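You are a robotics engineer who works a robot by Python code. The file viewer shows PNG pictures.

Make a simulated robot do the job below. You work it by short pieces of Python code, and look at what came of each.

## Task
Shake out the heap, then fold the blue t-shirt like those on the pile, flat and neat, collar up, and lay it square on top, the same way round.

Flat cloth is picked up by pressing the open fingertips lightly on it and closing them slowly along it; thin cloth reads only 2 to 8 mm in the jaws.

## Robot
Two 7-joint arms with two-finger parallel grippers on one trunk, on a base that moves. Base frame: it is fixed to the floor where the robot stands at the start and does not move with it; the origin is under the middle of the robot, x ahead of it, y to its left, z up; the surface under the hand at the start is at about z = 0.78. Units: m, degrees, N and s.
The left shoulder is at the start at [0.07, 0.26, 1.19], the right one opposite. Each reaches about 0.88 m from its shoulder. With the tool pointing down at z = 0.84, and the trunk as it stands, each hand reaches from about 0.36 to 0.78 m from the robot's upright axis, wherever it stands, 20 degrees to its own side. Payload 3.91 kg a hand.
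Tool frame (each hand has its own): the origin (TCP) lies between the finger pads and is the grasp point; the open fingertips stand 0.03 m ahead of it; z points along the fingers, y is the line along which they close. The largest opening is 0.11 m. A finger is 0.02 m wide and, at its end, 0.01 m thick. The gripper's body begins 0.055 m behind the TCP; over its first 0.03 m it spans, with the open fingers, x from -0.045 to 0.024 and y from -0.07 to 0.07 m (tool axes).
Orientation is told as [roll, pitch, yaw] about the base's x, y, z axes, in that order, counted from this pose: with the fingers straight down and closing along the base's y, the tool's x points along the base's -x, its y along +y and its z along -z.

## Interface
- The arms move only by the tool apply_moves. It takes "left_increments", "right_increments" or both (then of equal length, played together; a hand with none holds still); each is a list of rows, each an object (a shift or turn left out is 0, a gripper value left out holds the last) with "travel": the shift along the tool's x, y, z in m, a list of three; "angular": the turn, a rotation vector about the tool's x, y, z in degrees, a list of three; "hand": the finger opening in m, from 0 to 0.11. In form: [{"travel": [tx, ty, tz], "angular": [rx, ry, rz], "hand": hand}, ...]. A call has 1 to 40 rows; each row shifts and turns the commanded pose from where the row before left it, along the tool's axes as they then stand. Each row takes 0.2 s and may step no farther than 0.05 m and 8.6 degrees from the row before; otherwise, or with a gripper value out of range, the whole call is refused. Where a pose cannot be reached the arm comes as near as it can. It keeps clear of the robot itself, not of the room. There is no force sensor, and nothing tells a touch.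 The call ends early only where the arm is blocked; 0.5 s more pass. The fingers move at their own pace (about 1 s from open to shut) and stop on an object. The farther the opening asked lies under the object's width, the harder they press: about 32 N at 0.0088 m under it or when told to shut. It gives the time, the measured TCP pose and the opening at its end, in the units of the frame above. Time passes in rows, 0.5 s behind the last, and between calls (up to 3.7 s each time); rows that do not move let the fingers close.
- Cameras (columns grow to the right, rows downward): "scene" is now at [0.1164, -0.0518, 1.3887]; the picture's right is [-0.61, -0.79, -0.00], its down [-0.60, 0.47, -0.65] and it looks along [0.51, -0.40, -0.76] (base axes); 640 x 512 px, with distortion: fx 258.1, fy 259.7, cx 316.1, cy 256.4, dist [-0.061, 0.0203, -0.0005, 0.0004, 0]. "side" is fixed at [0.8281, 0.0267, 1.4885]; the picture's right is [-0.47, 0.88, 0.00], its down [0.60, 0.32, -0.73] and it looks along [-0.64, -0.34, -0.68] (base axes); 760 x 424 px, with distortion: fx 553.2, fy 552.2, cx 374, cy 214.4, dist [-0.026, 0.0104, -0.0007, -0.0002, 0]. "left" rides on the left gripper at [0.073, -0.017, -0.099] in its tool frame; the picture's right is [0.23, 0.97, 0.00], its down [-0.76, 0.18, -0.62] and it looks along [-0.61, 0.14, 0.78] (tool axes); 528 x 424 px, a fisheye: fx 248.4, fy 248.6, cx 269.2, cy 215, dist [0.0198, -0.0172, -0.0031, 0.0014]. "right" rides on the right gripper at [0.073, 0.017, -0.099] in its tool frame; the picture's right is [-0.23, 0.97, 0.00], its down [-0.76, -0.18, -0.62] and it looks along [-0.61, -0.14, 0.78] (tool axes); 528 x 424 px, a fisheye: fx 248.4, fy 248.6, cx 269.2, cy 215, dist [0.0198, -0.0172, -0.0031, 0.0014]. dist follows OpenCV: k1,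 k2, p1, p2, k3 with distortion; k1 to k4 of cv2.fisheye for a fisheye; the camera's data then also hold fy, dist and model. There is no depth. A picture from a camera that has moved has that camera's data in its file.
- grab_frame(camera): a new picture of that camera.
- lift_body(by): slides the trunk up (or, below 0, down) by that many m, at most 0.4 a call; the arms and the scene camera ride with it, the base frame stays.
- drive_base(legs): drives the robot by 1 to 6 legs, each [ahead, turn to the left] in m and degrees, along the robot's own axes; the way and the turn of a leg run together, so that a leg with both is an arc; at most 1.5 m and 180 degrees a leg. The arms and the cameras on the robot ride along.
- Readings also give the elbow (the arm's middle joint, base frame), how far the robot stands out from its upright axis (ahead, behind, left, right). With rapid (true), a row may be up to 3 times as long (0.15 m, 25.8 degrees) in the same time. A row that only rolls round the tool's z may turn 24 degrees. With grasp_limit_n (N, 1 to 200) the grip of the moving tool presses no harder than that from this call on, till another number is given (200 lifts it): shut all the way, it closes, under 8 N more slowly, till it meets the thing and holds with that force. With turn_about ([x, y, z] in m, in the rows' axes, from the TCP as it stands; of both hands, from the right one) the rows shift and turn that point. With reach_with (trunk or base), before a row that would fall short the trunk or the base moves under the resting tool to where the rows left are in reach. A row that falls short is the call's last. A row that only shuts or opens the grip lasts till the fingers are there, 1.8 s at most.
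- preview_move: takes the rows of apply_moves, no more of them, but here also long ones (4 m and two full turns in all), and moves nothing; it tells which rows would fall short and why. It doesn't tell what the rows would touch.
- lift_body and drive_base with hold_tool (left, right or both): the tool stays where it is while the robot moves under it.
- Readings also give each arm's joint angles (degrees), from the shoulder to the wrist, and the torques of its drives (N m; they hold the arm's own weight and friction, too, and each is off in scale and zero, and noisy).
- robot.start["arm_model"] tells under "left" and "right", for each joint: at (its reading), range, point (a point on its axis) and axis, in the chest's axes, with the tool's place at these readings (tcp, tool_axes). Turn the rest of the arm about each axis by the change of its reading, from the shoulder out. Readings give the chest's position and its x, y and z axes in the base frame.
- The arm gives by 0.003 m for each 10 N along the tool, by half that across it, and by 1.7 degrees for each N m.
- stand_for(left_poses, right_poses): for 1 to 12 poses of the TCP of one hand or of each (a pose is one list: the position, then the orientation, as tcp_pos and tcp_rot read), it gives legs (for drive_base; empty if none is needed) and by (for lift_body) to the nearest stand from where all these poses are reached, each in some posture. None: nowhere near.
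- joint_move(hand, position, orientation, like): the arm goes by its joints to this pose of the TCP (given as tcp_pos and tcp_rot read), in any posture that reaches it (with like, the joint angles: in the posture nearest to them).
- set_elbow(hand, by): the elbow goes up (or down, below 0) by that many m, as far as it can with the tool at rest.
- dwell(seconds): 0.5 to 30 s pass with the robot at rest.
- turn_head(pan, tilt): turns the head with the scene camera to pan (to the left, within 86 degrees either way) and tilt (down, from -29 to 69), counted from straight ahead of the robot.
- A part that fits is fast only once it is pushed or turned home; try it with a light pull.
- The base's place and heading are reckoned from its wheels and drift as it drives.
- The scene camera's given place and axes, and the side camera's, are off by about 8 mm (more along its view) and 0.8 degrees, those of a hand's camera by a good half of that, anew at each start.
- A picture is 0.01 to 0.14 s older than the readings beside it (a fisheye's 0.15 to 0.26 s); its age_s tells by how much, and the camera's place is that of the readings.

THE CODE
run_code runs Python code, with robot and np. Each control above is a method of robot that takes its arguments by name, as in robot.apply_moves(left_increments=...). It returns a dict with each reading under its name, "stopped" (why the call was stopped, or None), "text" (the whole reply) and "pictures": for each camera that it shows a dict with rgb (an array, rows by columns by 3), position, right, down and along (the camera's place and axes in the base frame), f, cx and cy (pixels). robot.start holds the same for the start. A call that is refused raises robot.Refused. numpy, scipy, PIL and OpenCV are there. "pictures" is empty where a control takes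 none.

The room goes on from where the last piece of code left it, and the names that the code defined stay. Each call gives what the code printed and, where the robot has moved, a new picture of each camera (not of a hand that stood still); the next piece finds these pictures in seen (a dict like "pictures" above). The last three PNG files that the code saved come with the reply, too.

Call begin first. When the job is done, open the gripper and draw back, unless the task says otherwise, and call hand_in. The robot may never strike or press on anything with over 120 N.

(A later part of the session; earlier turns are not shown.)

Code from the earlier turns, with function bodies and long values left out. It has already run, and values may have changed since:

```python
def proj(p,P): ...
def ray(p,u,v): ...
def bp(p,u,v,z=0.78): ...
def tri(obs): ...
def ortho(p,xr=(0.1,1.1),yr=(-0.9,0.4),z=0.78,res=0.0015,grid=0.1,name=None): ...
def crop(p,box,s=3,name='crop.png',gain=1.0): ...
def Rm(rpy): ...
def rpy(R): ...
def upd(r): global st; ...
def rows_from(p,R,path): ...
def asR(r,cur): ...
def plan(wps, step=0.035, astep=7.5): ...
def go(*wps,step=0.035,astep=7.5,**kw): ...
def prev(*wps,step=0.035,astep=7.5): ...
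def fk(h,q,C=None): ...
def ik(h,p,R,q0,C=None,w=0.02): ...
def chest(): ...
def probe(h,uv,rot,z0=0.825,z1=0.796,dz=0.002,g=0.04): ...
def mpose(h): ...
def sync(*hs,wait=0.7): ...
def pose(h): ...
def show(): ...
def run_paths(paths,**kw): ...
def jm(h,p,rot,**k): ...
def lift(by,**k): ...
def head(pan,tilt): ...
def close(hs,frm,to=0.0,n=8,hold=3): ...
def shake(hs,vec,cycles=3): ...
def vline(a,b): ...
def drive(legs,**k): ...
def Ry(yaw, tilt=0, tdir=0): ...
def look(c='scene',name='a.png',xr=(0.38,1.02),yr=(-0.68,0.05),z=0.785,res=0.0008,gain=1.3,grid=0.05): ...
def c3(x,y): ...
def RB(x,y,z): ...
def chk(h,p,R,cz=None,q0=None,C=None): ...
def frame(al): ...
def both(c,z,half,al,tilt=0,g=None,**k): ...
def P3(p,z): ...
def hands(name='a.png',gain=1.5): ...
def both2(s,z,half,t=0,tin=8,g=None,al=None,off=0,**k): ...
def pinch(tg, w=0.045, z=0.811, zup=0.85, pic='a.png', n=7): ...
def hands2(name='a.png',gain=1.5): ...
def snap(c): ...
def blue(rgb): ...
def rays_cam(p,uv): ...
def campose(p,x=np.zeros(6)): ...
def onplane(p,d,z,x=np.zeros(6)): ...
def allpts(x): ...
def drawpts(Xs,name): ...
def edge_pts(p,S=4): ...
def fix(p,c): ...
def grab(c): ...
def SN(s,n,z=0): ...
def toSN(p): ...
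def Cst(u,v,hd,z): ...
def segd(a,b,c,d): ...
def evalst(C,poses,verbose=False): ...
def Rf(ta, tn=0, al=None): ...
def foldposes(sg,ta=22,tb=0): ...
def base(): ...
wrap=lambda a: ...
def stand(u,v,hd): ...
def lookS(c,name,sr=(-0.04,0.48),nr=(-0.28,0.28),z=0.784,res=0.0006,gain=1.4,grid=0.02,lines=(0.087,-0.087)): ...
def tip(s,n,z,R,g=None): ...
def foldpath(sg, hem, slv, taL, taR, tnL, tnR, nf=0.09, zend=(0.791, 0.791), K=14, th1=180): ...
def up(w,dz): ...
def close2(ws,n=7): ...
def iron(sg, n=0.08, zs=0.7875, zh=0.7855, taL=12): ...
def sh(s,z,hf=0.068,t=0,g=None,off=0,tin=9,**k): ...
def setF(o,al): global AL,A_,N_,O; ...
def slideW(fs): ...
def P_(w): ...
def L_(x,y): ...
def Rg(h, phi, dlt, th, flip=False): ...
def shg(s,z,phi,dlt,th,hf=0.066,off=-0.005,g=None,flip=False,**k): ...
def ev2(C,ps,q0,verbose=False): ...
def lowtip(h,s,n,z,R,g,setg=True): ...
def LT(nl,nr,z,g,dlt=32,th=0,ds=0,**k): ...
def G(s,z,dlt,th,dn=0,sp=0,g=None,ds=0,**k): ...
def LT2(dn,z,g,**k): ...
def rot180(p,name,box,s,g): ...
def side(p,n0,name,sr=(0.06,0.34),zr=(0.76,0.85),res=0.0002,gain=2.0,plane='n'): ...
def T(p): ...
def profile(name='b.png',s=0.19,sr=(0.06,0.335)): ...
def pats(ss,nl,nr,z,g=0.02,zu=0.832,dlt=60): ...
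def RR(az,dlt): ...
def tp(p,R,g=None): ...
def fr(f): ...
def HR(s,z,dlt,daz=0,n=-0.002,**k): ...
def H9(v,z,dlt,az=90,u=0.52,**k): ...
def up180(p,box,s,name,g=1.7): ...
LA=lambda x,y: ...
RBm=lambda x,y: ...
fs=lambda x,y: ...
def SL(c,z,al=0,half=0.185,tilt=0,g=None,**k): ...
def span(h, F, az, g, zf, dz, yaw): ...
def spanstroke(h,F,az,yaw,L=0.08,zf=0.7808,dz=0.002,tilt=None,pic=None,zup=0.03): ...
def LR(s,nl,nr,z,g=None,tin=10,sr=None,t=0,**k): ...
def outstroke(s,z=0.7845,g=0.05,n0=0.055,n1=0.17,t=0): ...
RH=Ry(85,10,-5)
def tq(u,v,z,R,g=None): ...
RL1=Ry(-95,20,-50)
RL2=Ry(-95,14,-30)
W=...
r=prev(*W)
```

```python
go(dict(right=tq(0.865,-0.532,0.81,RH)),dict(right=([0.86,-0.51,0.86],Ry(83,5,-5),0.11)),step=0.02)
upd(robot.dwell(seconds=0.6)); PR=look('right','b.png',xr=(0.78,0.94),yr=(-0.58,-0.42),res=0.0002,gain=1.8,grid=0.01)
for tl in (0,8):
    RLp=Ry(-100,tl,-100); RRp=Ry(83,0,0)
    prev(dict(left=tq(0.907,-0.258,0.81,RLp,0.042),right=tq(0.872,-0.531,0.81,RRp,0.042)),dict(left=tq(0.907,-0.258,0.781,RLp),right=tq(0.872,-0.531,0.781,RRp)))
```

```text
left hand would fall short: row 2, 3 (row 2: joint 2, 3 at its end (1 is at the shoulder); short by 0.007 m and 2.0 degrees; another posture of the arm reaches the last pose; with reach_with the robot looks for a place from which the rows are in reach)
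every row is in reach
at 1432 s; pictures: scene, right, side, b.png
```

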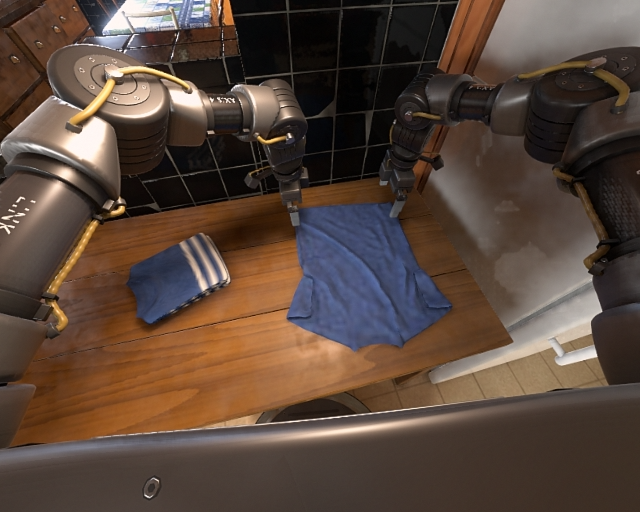

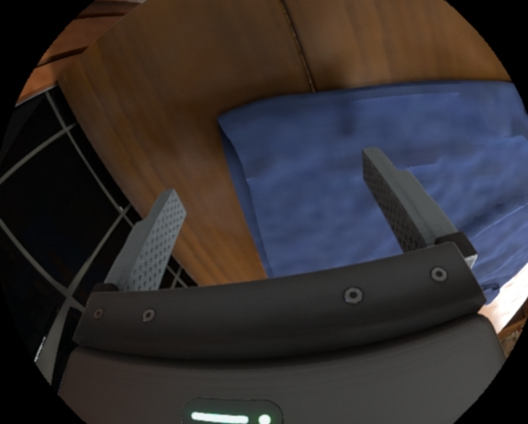

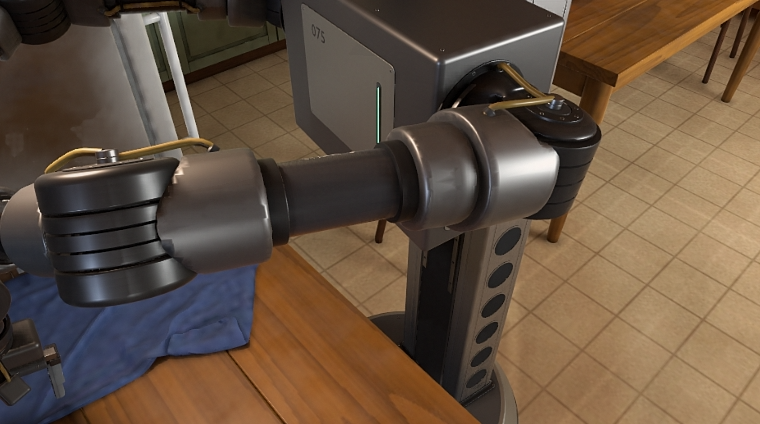

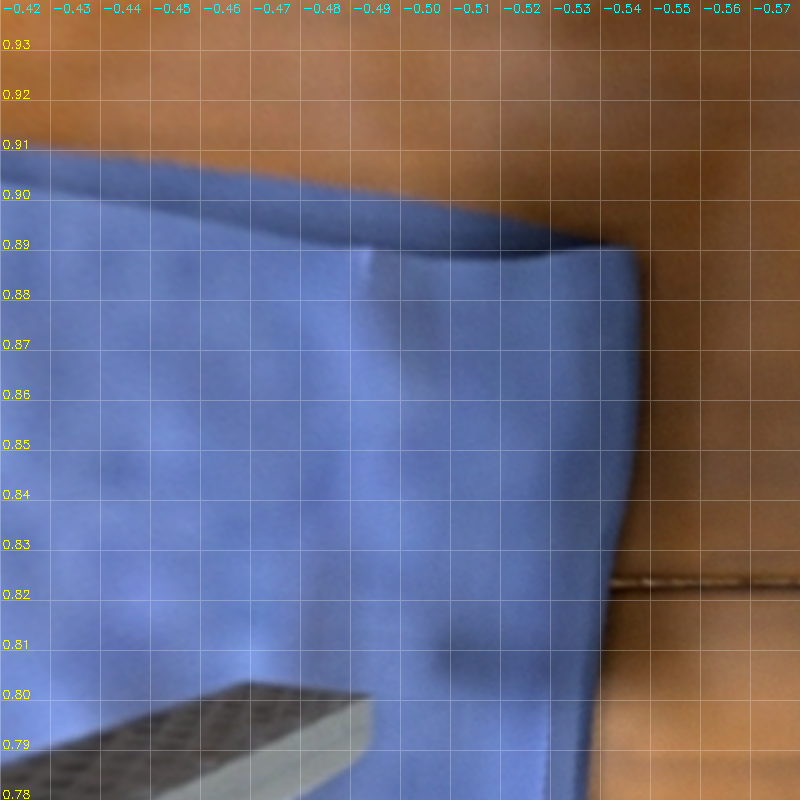

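```python
RLp=Ry(-100,9,-100); RRp=Ry(83,0,0)
gl=np.array([0.909,-0.257]); gr=np.array([0.874,-0.532])
go(dict(left=tq(*gl,0.81,RLp,0.042),right=tq(*gr,0.81,RRp,0.042)),dict(left=(None,),n=3))
go(dict(left=tq(*gl,0.782,RLp),right=tq(*gr,0.781,RRp),step=0.009),dict(left=(None,),n=2)); show(); hands('a.png',1.9);
```

```text
left [ 0.907 -0.253  0.813] [  -0.2   -9.1 -100.2] err [-3.2 -0.2  1.7] w 0.0424 q [  87  -18 -143   24  -48   50   63] elb [ 0.68 -0.1   1.12]
right [ 0.873 -0.531  0.812] [ 0.1 -0.3 83.1] err [-1.1  1.2  1. ] w 0.0415 q [  91   13 -125   44  -65   25   35] elb [ 0.64 -0.54  1.15]
t 1435.1 chest [ 0.244 -0.161  1.158]
at 1435 s; pictures: scene, right, left, side, a.png
```

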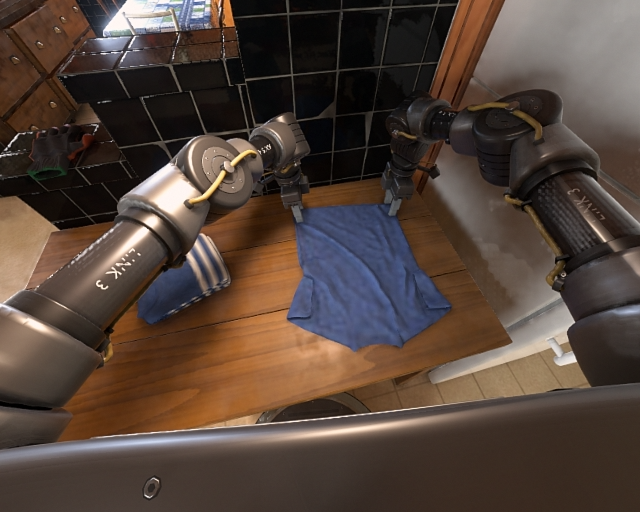

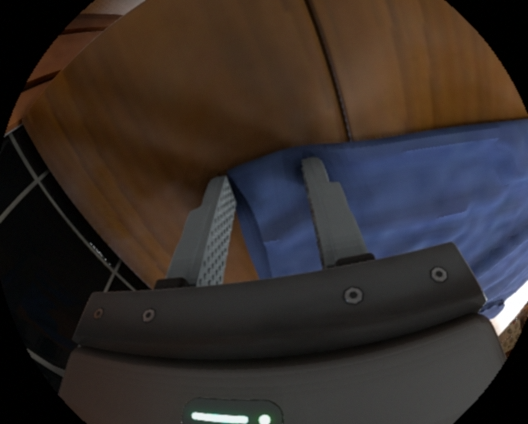

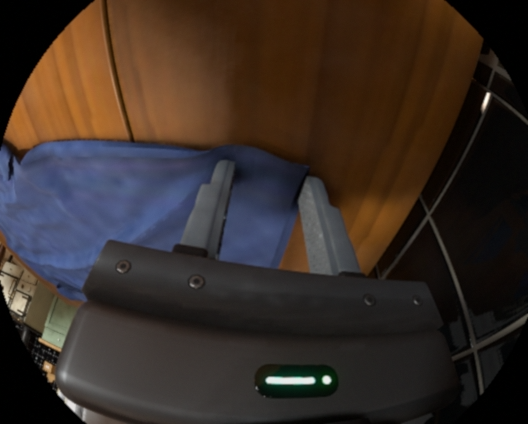

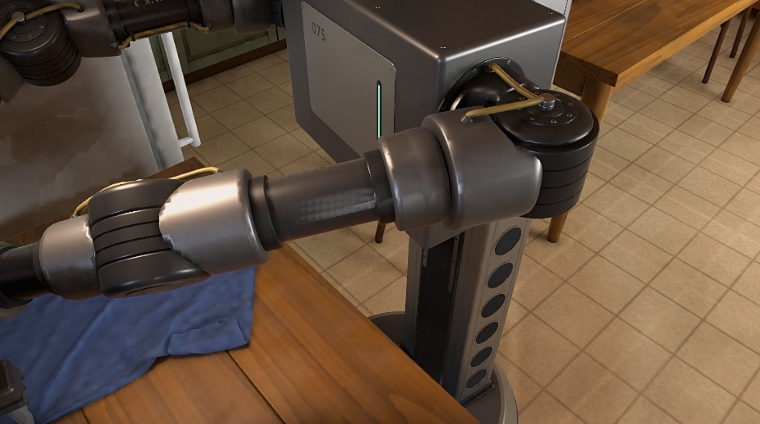

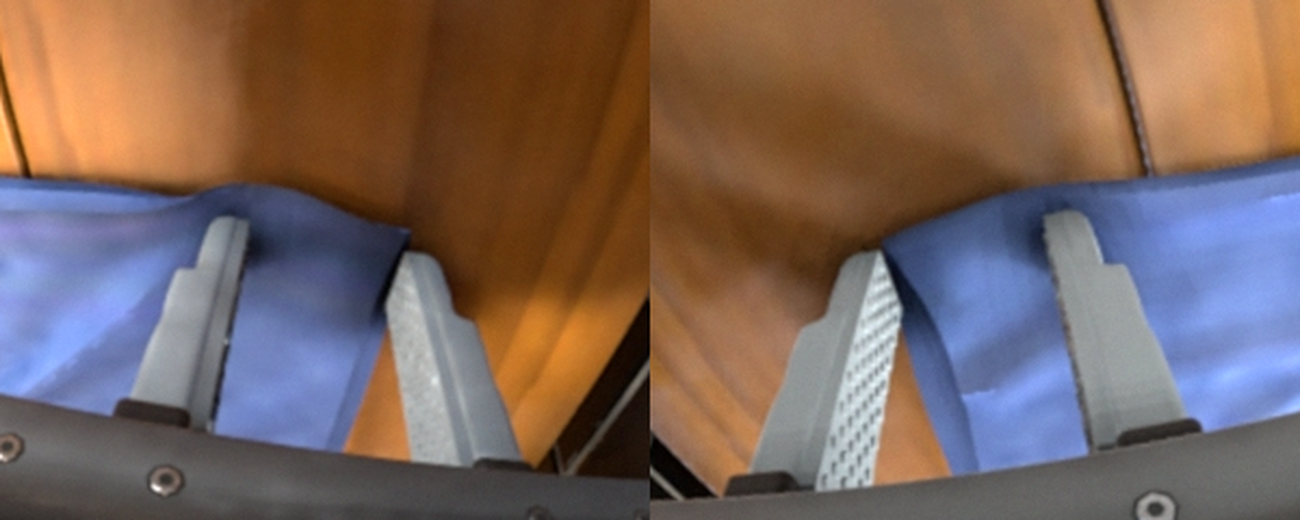

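```python
close2({'left':0.042,'right':0.042})
h2=np.linalg.norm(gl-gr)/2; print(h2); hh=h2
go(both([0.87,-0.39],0.87,hh,-7),step=0.015); show(); hands('a.png',1.9)
go(both([0.80,-0.37],0.97,hh,-5),both([0.75,-0.35],1.04,hh,-3),step=0.02)
drive([[-0.14,0]]); show()
go(both([0.56,-0.31],1.10,hh,0),step=0.02)
lift(0.16)
go(both([0.53,-0.29],1.335,hh,0),step=0.015)
head(0,48); upd(robot.dwell(seconds=1)); show()
shake(['left','right'],[0,0,-0.09],3); upd(robot.dwell(seconds=2)); sync()
crop(grab('scene'),(220,180,480,420),3.8,'b.png',1.4); hands2('c.png');
```

```text
widths [0.0046, 0.0066]
0.13860916275629112
left [ 0.885 -0.254  0.871] [  0.    0.  -97.2] err [-1.7 -2.   0.8] w 0.0046 q [  96  -20 -138   33  -62   44   63] elb [ 0.67 -0.11  1.17]
right [ 0.851 -0.528  0.871] [ 0.1 -0.2 83.1] err [-2.6  0.   0.5] w 0.0036 q [  98   20 -119   59  -71   20   40] elb [ 0.63 -0.58  1.2 ]
t 1444.6 chest [ 0.244 -0.161  1.159]
left [ 0.62  -0.195  1.04 ] [ -0.1   0.  -93.7] err [0. 0. 0.] w 0.0046 q [ 121    1 -109   89  -72   31   92] elb [0.54 0.04 1.34]
right [ 0.606 -0.472  1.04 ] [-0.1 -0.2 86.9] err [0. 0. 0.] w 0.0036 q [ 124   29 -119   98  -74   28   60] elb [ 0.41 -0.61  1.34]
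t 1450.8 chest [ 0.11  -0.142  1.157]
left [ 0.53  -0.152  1.336] [ -0.1  -0.1 -89.9] err [-0.3 -1.   1.2] w 0.0046 q [ 143    8 -106  104  -68   48  107] elb [0.45 0.1  1.61]
right [ 0.53  -0.43   1.336] [-0.2  0.1 90.3] err [-0.4 -1.1  1.1] w 0.0036 q [ 148   26 -122  108  -72   47   66] elb [ 0.32 -0.58  1.6 ]
t 1462.3 chest [ 0.108 -0.143  1.317]
  off right [0.    0.001 0.009] 0.3
at 1469 s; pictures: scene, right, left, side, a.png, b.png, c.png
```

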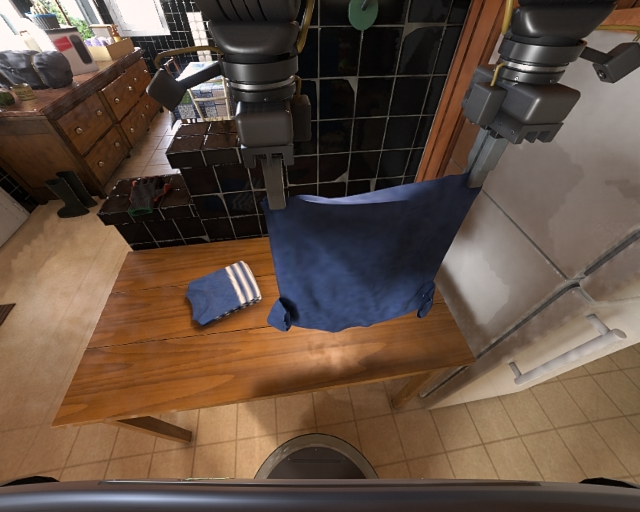

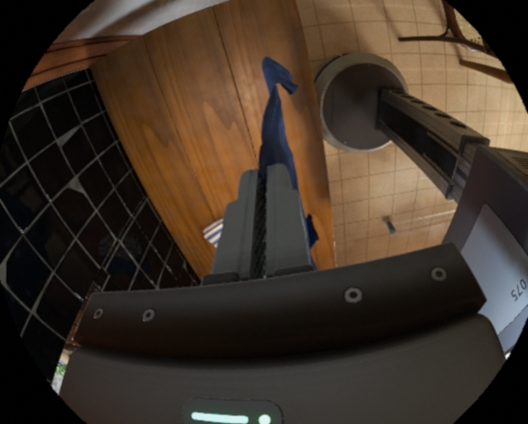

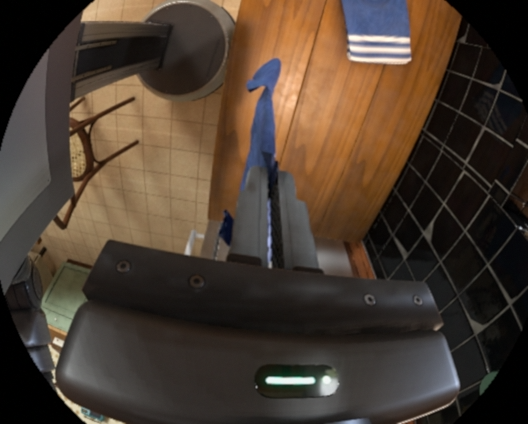

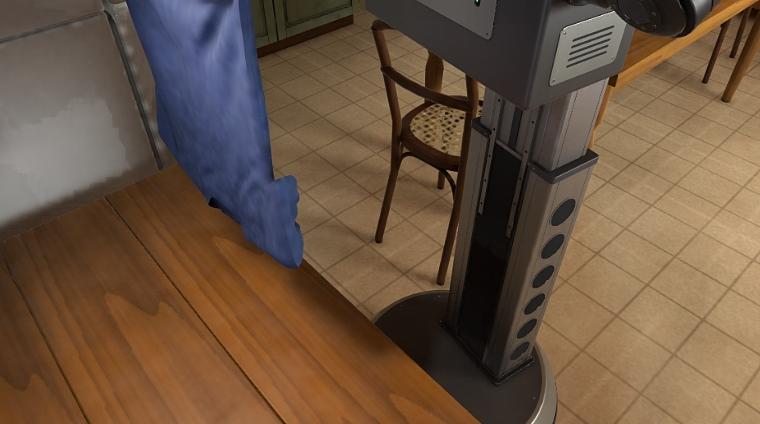

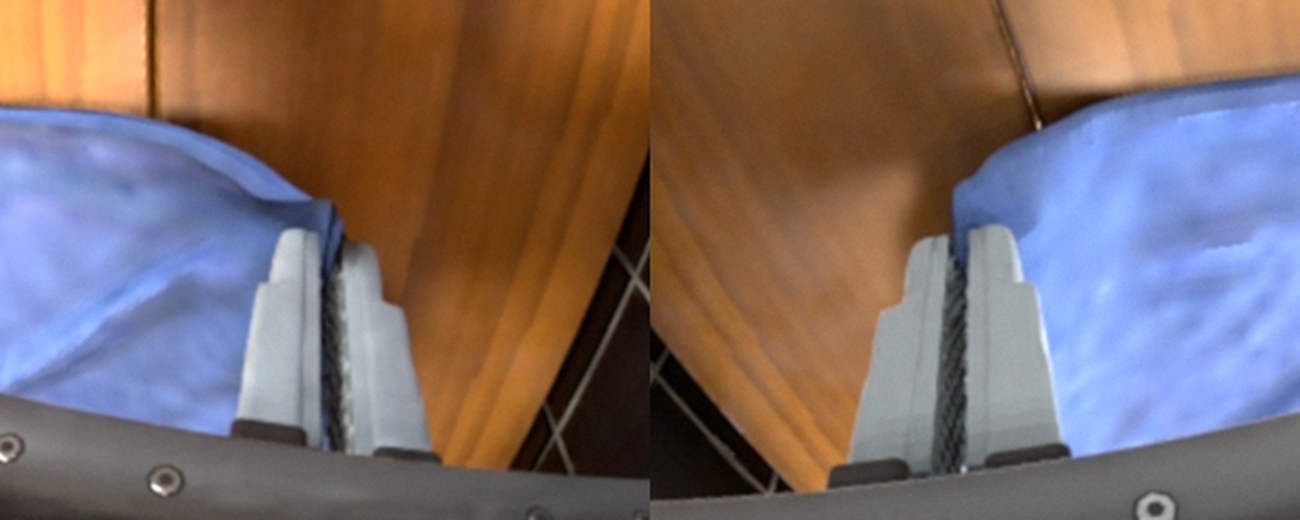

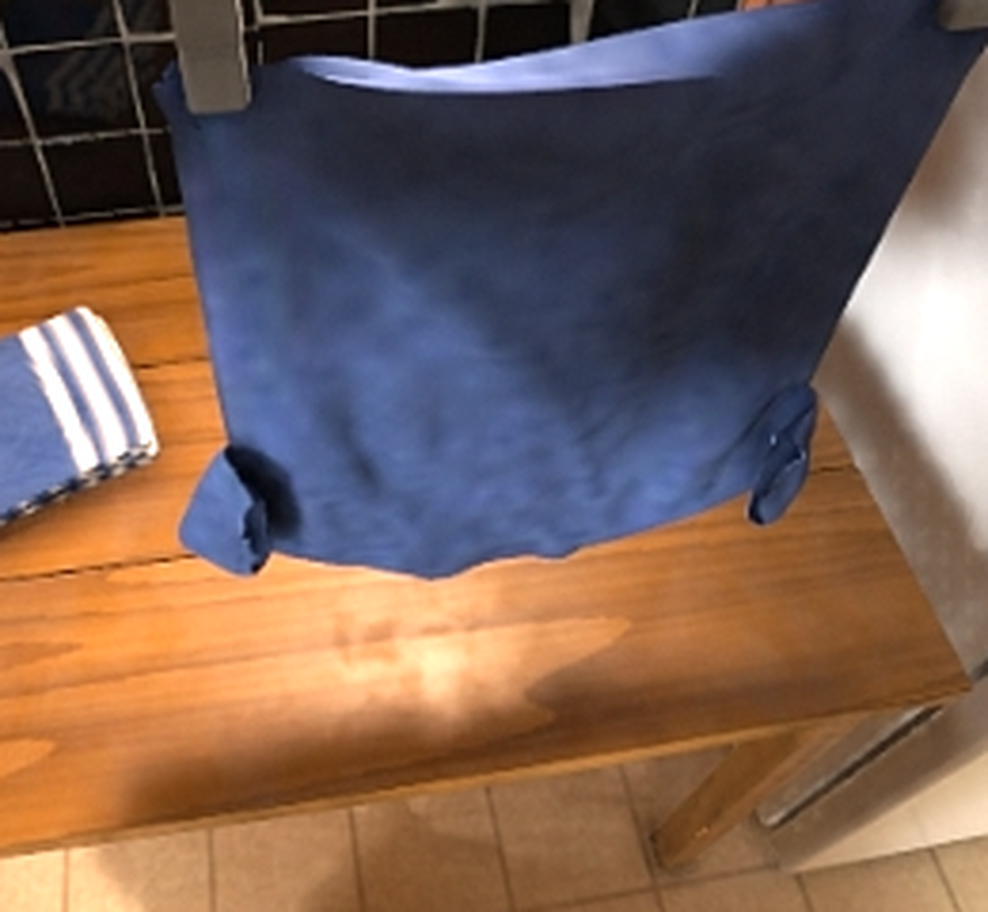

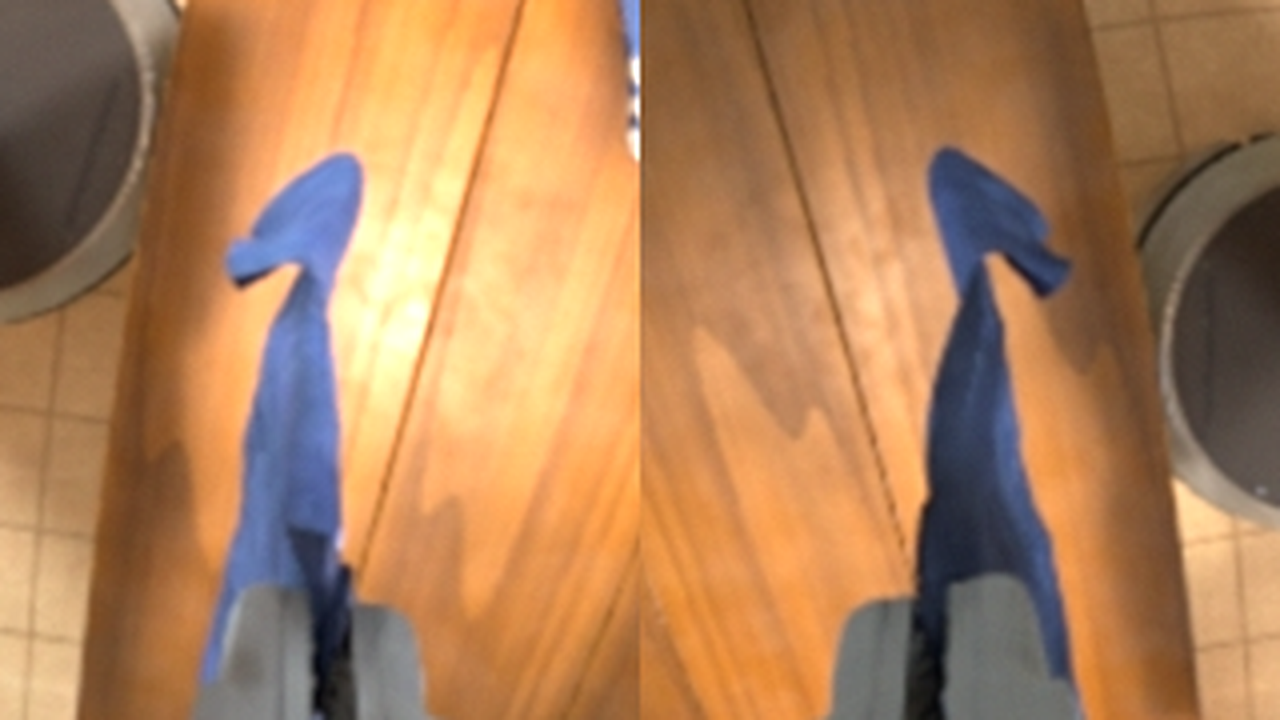

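```python
hh=h2+0.002
go(both([0.49,-0.33],1.25,hh,0),step=0.014)
drive([[-0.10,0]])
W=[both([0.37,-0.325],1.23,hh,0)]
r=prev(*W,both([0.37,-0.325],1.10,hh,0),both([0.46,-0.325],1.10,hh,0),step=0.014)
if 'short' not in r['text']:
    go(*W,step=0.012); upd(robot.dwell(seconds=1))
    go(both([0.37,-0.325],1.10,hh,0),both([0.46,-0.325],1.10,hh,0),step=0.012)
    go(both([0.55,-0.32],1.06,hh,3),step=0.012); show()
    crop(grab('scene'),(260,200,480,420),4,'b.png',1.4)
```

```text
off left [ 0.004 -0.002 -0.003] 0.2
  off right [ 0.    -0.002 -0.009] 0.2
every row is in reach
left [ 0.541 -0.179  1.059] [  0.   -0.2 -87.3] err [-1.9  0.7 -1.1] w 0.0046 q [ 110   -2 -123   88  -57   21  101] elb [0.47 0.03 1.43]
right [ 0.557 -0.46   1.061] [-0.2 -0.  92.8] err [-0.2  0.7  1. ] w 0.0036 q [ 108   24 -125   87  -64   18   50] elb [ 0.36 -0.58  1.41]
t 1485.7 chest [ 0.01  -0.129  1.318]
at 1486 s; pictures: scene, right, left, side, b.png
```

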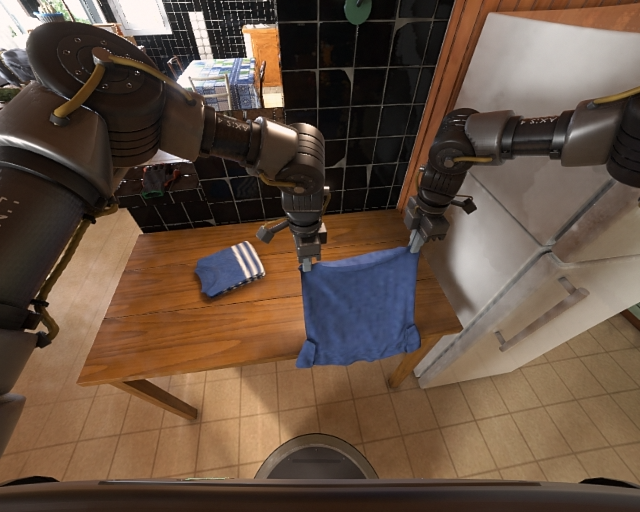

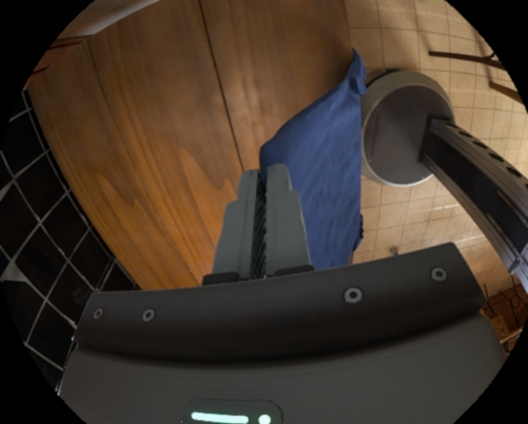

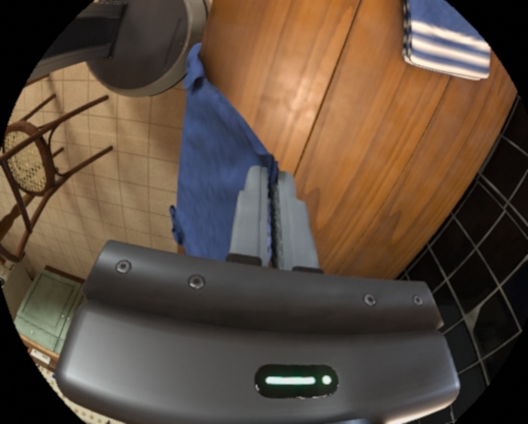

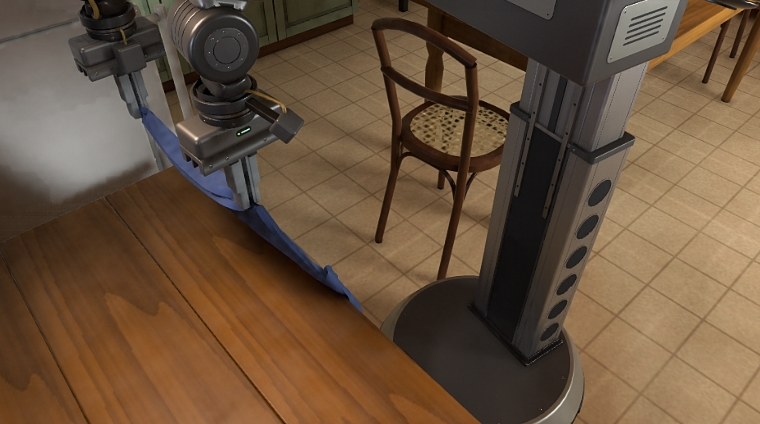

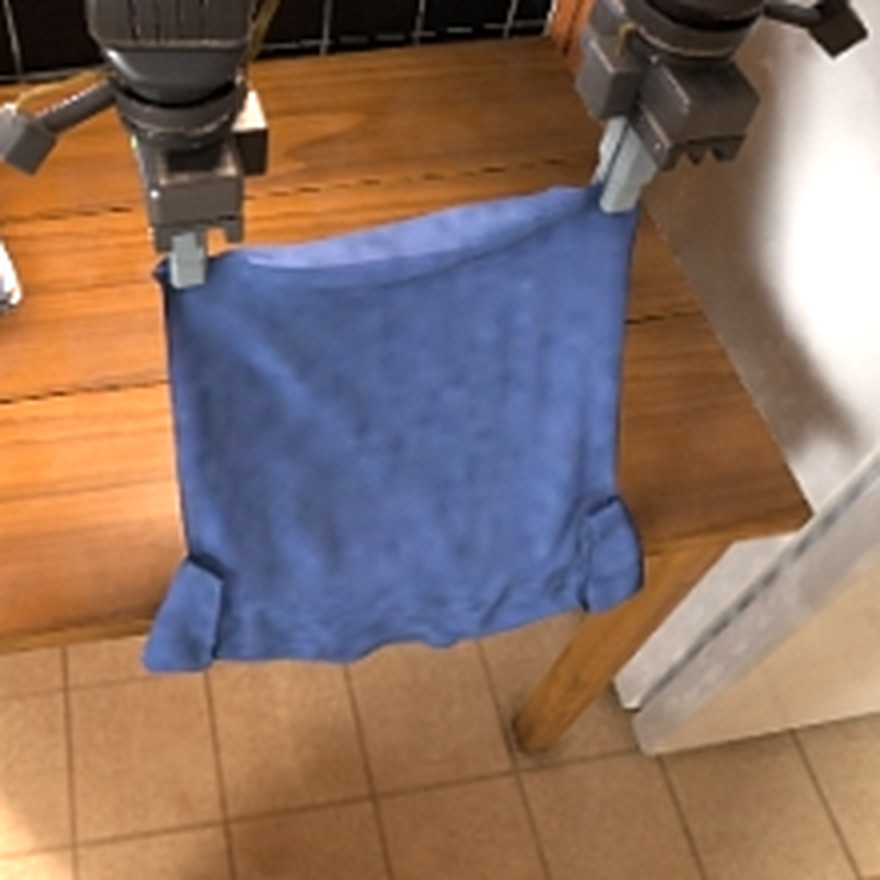

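```python
lift(-0.05,hold_tool='both')
drive([[0.11,0]],hold_tool='both')
go(both([0.66,-0.305],0.97,hh,6),step=0.012)
lift(1.19-chest()[0][2],hold_tool='both')
drive([[0.13,0]],hold_tool='both')
W=[both([0.75,-0.29],0.90,hh,8),both([0.80,-0.283],0.85,hh+0.001,8),both([0.836,-0.277],0.822,hh+0.002,8)]
r=prev(*W,step=0.012)
if 'short' not in r['text']:
    go(*W,step=0.012); show()
    head(-5,55); look('scene','a.png',xr=(0.36,0.92),yr=(-0.62,-0.02),res=0.0007,gain=1.3); hands('b.png');
```

```text
every row is in reach
left [ 0.818 -0.136  0.822] [  0.   -0.1 -82.1] err [ 1.8 -0.3  0. ] w 0.0046 q [  96    7 -127   82  -55   11   93] elb [0.73 0.05 1.21]
right [ 0.854 -0.419  0.821] [-0.1  0.3 98.2] err [-1.6 -0.5 -1.4] w 0.0036 q [  92    6 -128   59  -58   20   41] elb [ 0.65 -0.5   1.19]
t 1506.9 chest [ 0.247 -0.164  1.193]
at 1508 s; pictures: scene, right, left, side, a.png, b.png
```

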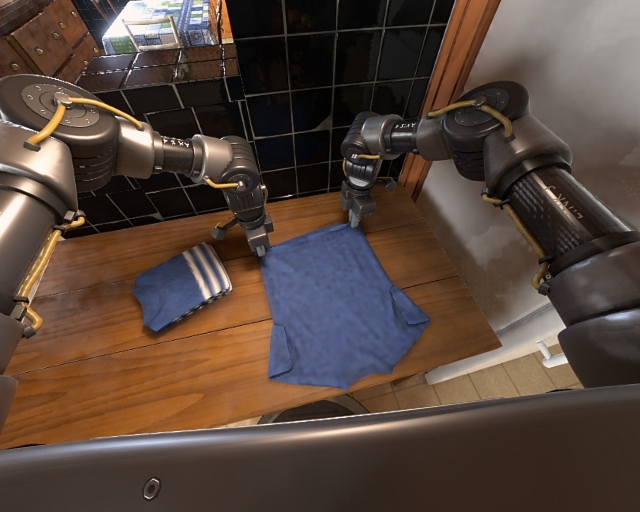

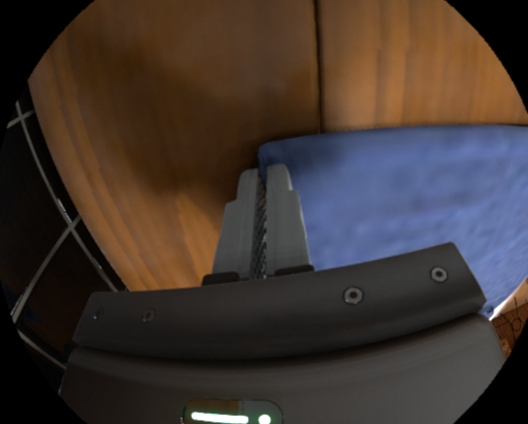

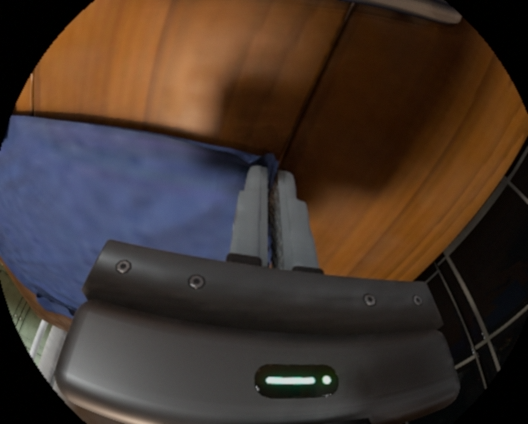

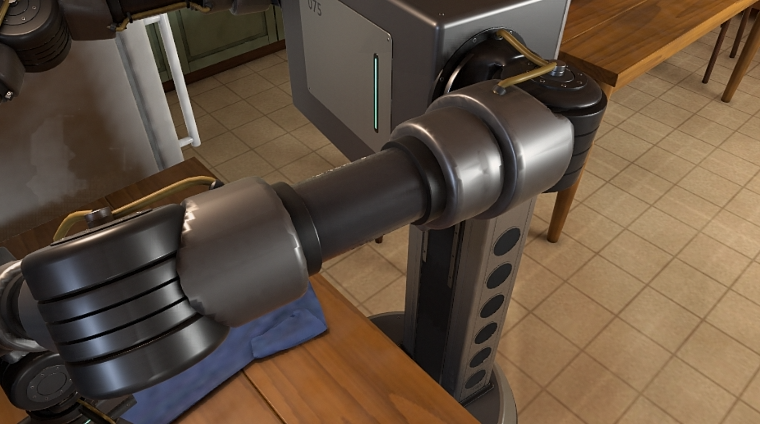

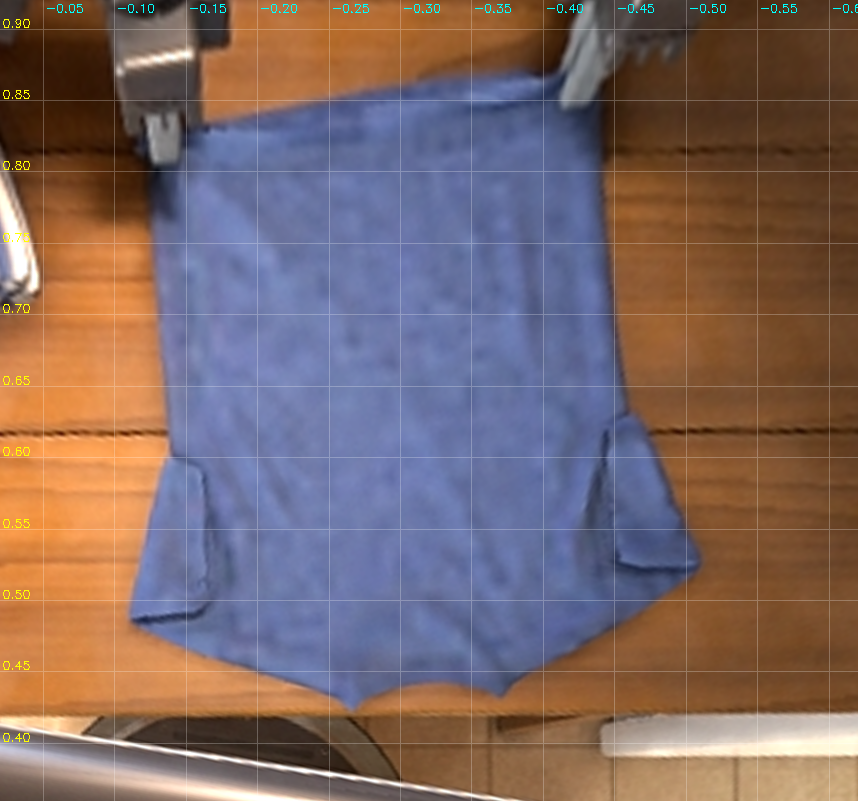

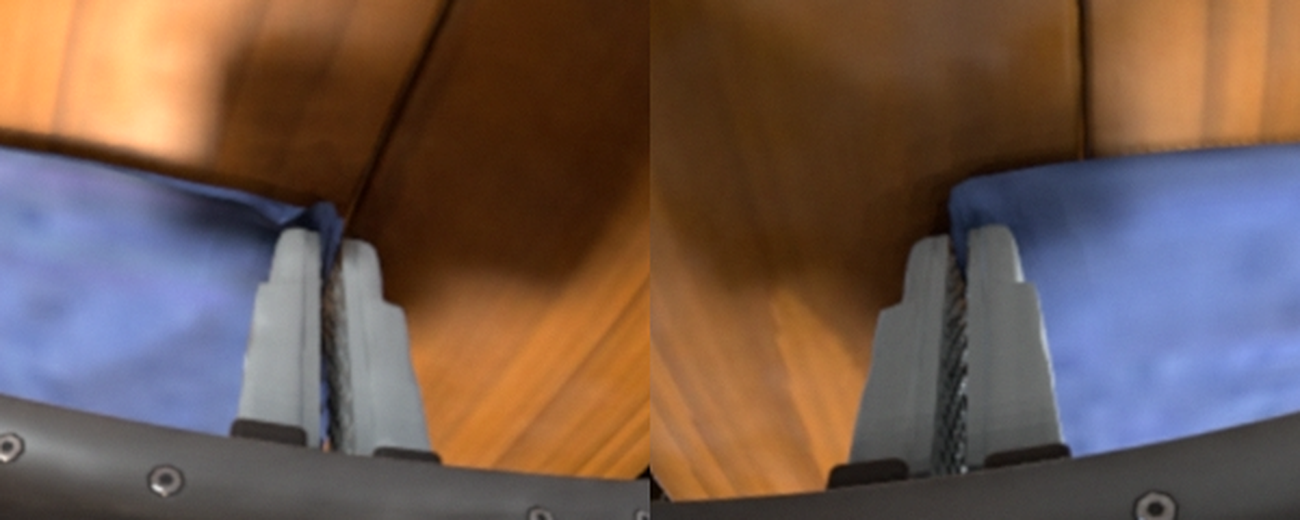

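```python
go(both([0.846,-0.277],0.821,hh+0.002,6.5),step=0.005)
go(dict(left=(None,None,0.02),right=(None,None,0.02),n=4))
go(both([0.852,-0.276],0.8175,hh+0.002,6.5,8,0.02),both([0.886,-0.272],0.8175,hh+0.002,6.5,14,0.02),step=0.01)
go(both([0.87,-0.274],0.87,hh,6.5,14,0.02),both([0.80,-0.283],0.92,hh,6.5,0,0.11),step=0.025)
upd(robot.dwell(seconds=0.7)); show()
PL=look('left','a.png',xr=(0.68,0.94),yr=(-0.36,-0.08),res=0.00035,gain=1.5,grid=0.02)
PR=look('right','b.png',xr=(0.68,0.94),yr=(-0.5,-0.22),res=0.00035,gain=1.6,grid=0.02)
```

```text
left [ 0.784 -0.143  0.92 ] [ -0.1   0.  -83.7] err [ 0.4  0.6 -0.2] w 0.11 q [ 104   11 -116   94  -66   12   98] elb [0.72 0.07 1.27]
right [ 0.816 -0.424  0.919] [ 0.   0.  96.5] err [-0.5 -1.4 -0.8] w 0.1098 q [ 104   15 -121   79  -66   18   50] elb [ 0.63 -0.55  1.27]
t 1515.5 chest [ 0.248 -0.164  1.194]
at 1515 s; pictures: scene, right, left, side, a.png, b.png
```

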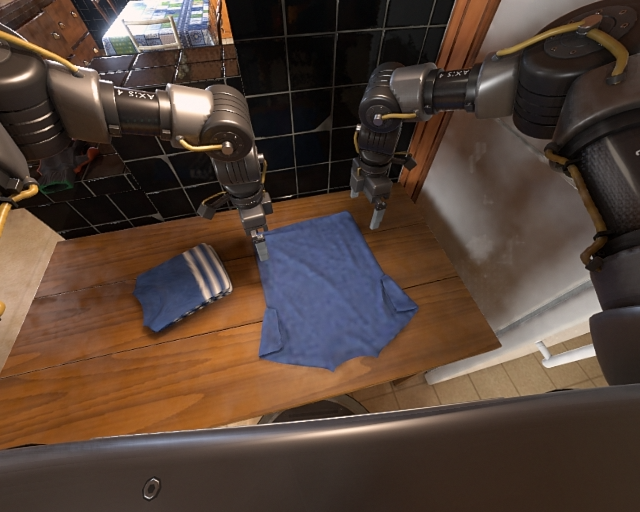

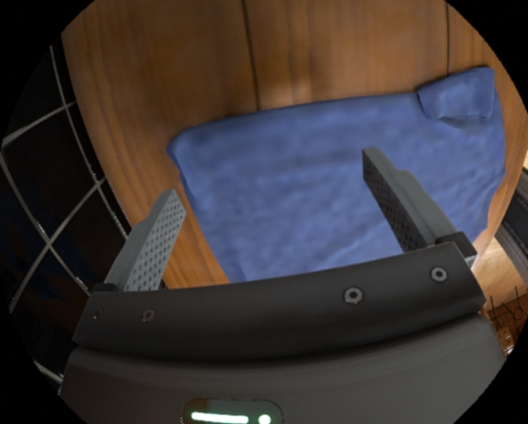

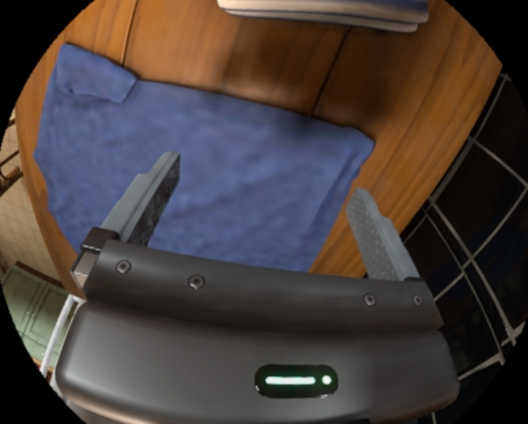

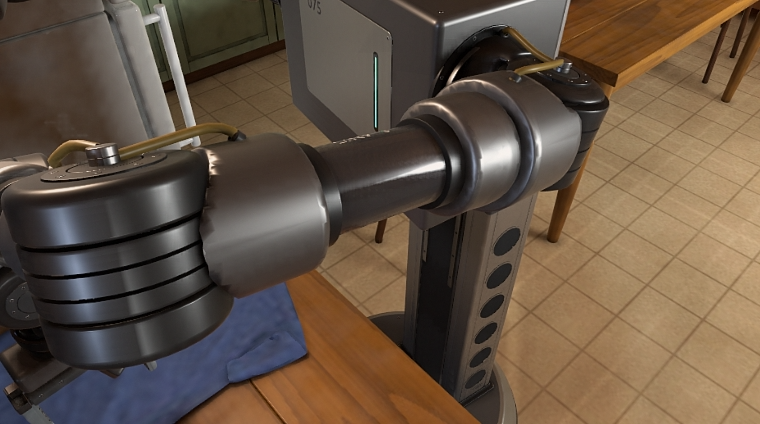

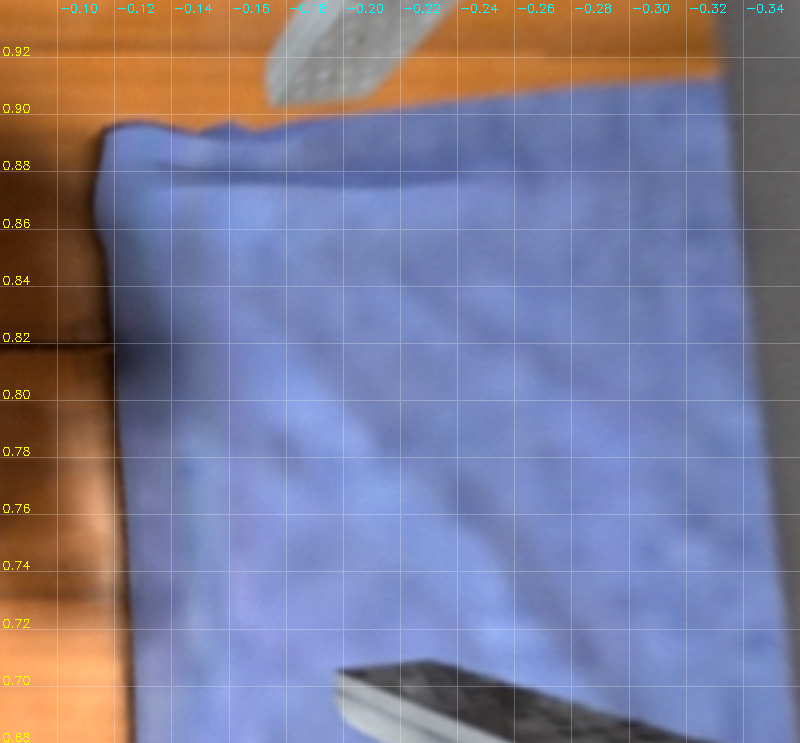

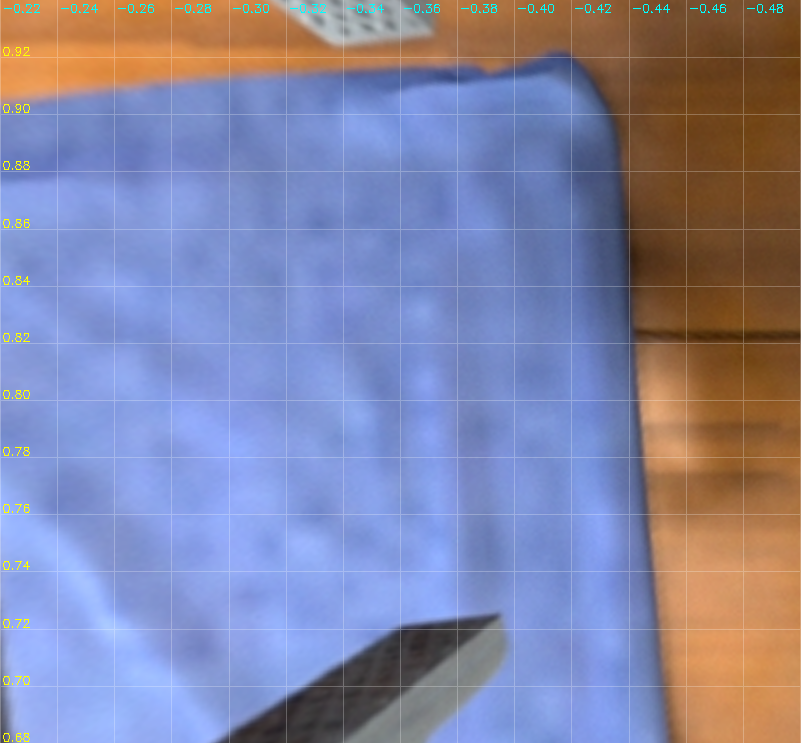

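```python
lift(1.16-chest()[0][2])
W=[dict(left=([0.875,-0.145,0.845],Ry(-85,5,0),0.11),right=([0.885,-0.405,0.845],Ry(95,5,0),0.11))]
r=prev(*W)
if 'short' not in r['text']:
    go(*W); upd(robot.dwell(seconds=0.7)); show()
    a=grab('left'); b=grab('right'); crop(a,(170,50,390,260),4.5,'a.png',1.9); crop(b,(140,50,360,260),4.5,'b.png',1.9)
```

```text
every row is in reach
left [ 0.873 -0.145  0.845] [  5.   -0.2 -85.1] err [-1.8  0.1  0.2] w 0.11 q [  98    5 -122   72  -62   12   82] elb [0.73 0.04 1.2 ]
right [ 0.886 -0.404  0.845] [-5.   0.5 95. ] err [0.9 0.6 0.2] w 0.1098 q [  96    5 -124   57  -61   19   43] elb [ 0.65 -0.49  1.19]
t 1519.1 chest [ 0.246 -0.163  1.163]
at 1519 s; pictures: scene, right, left, side, a.png, b.png
```

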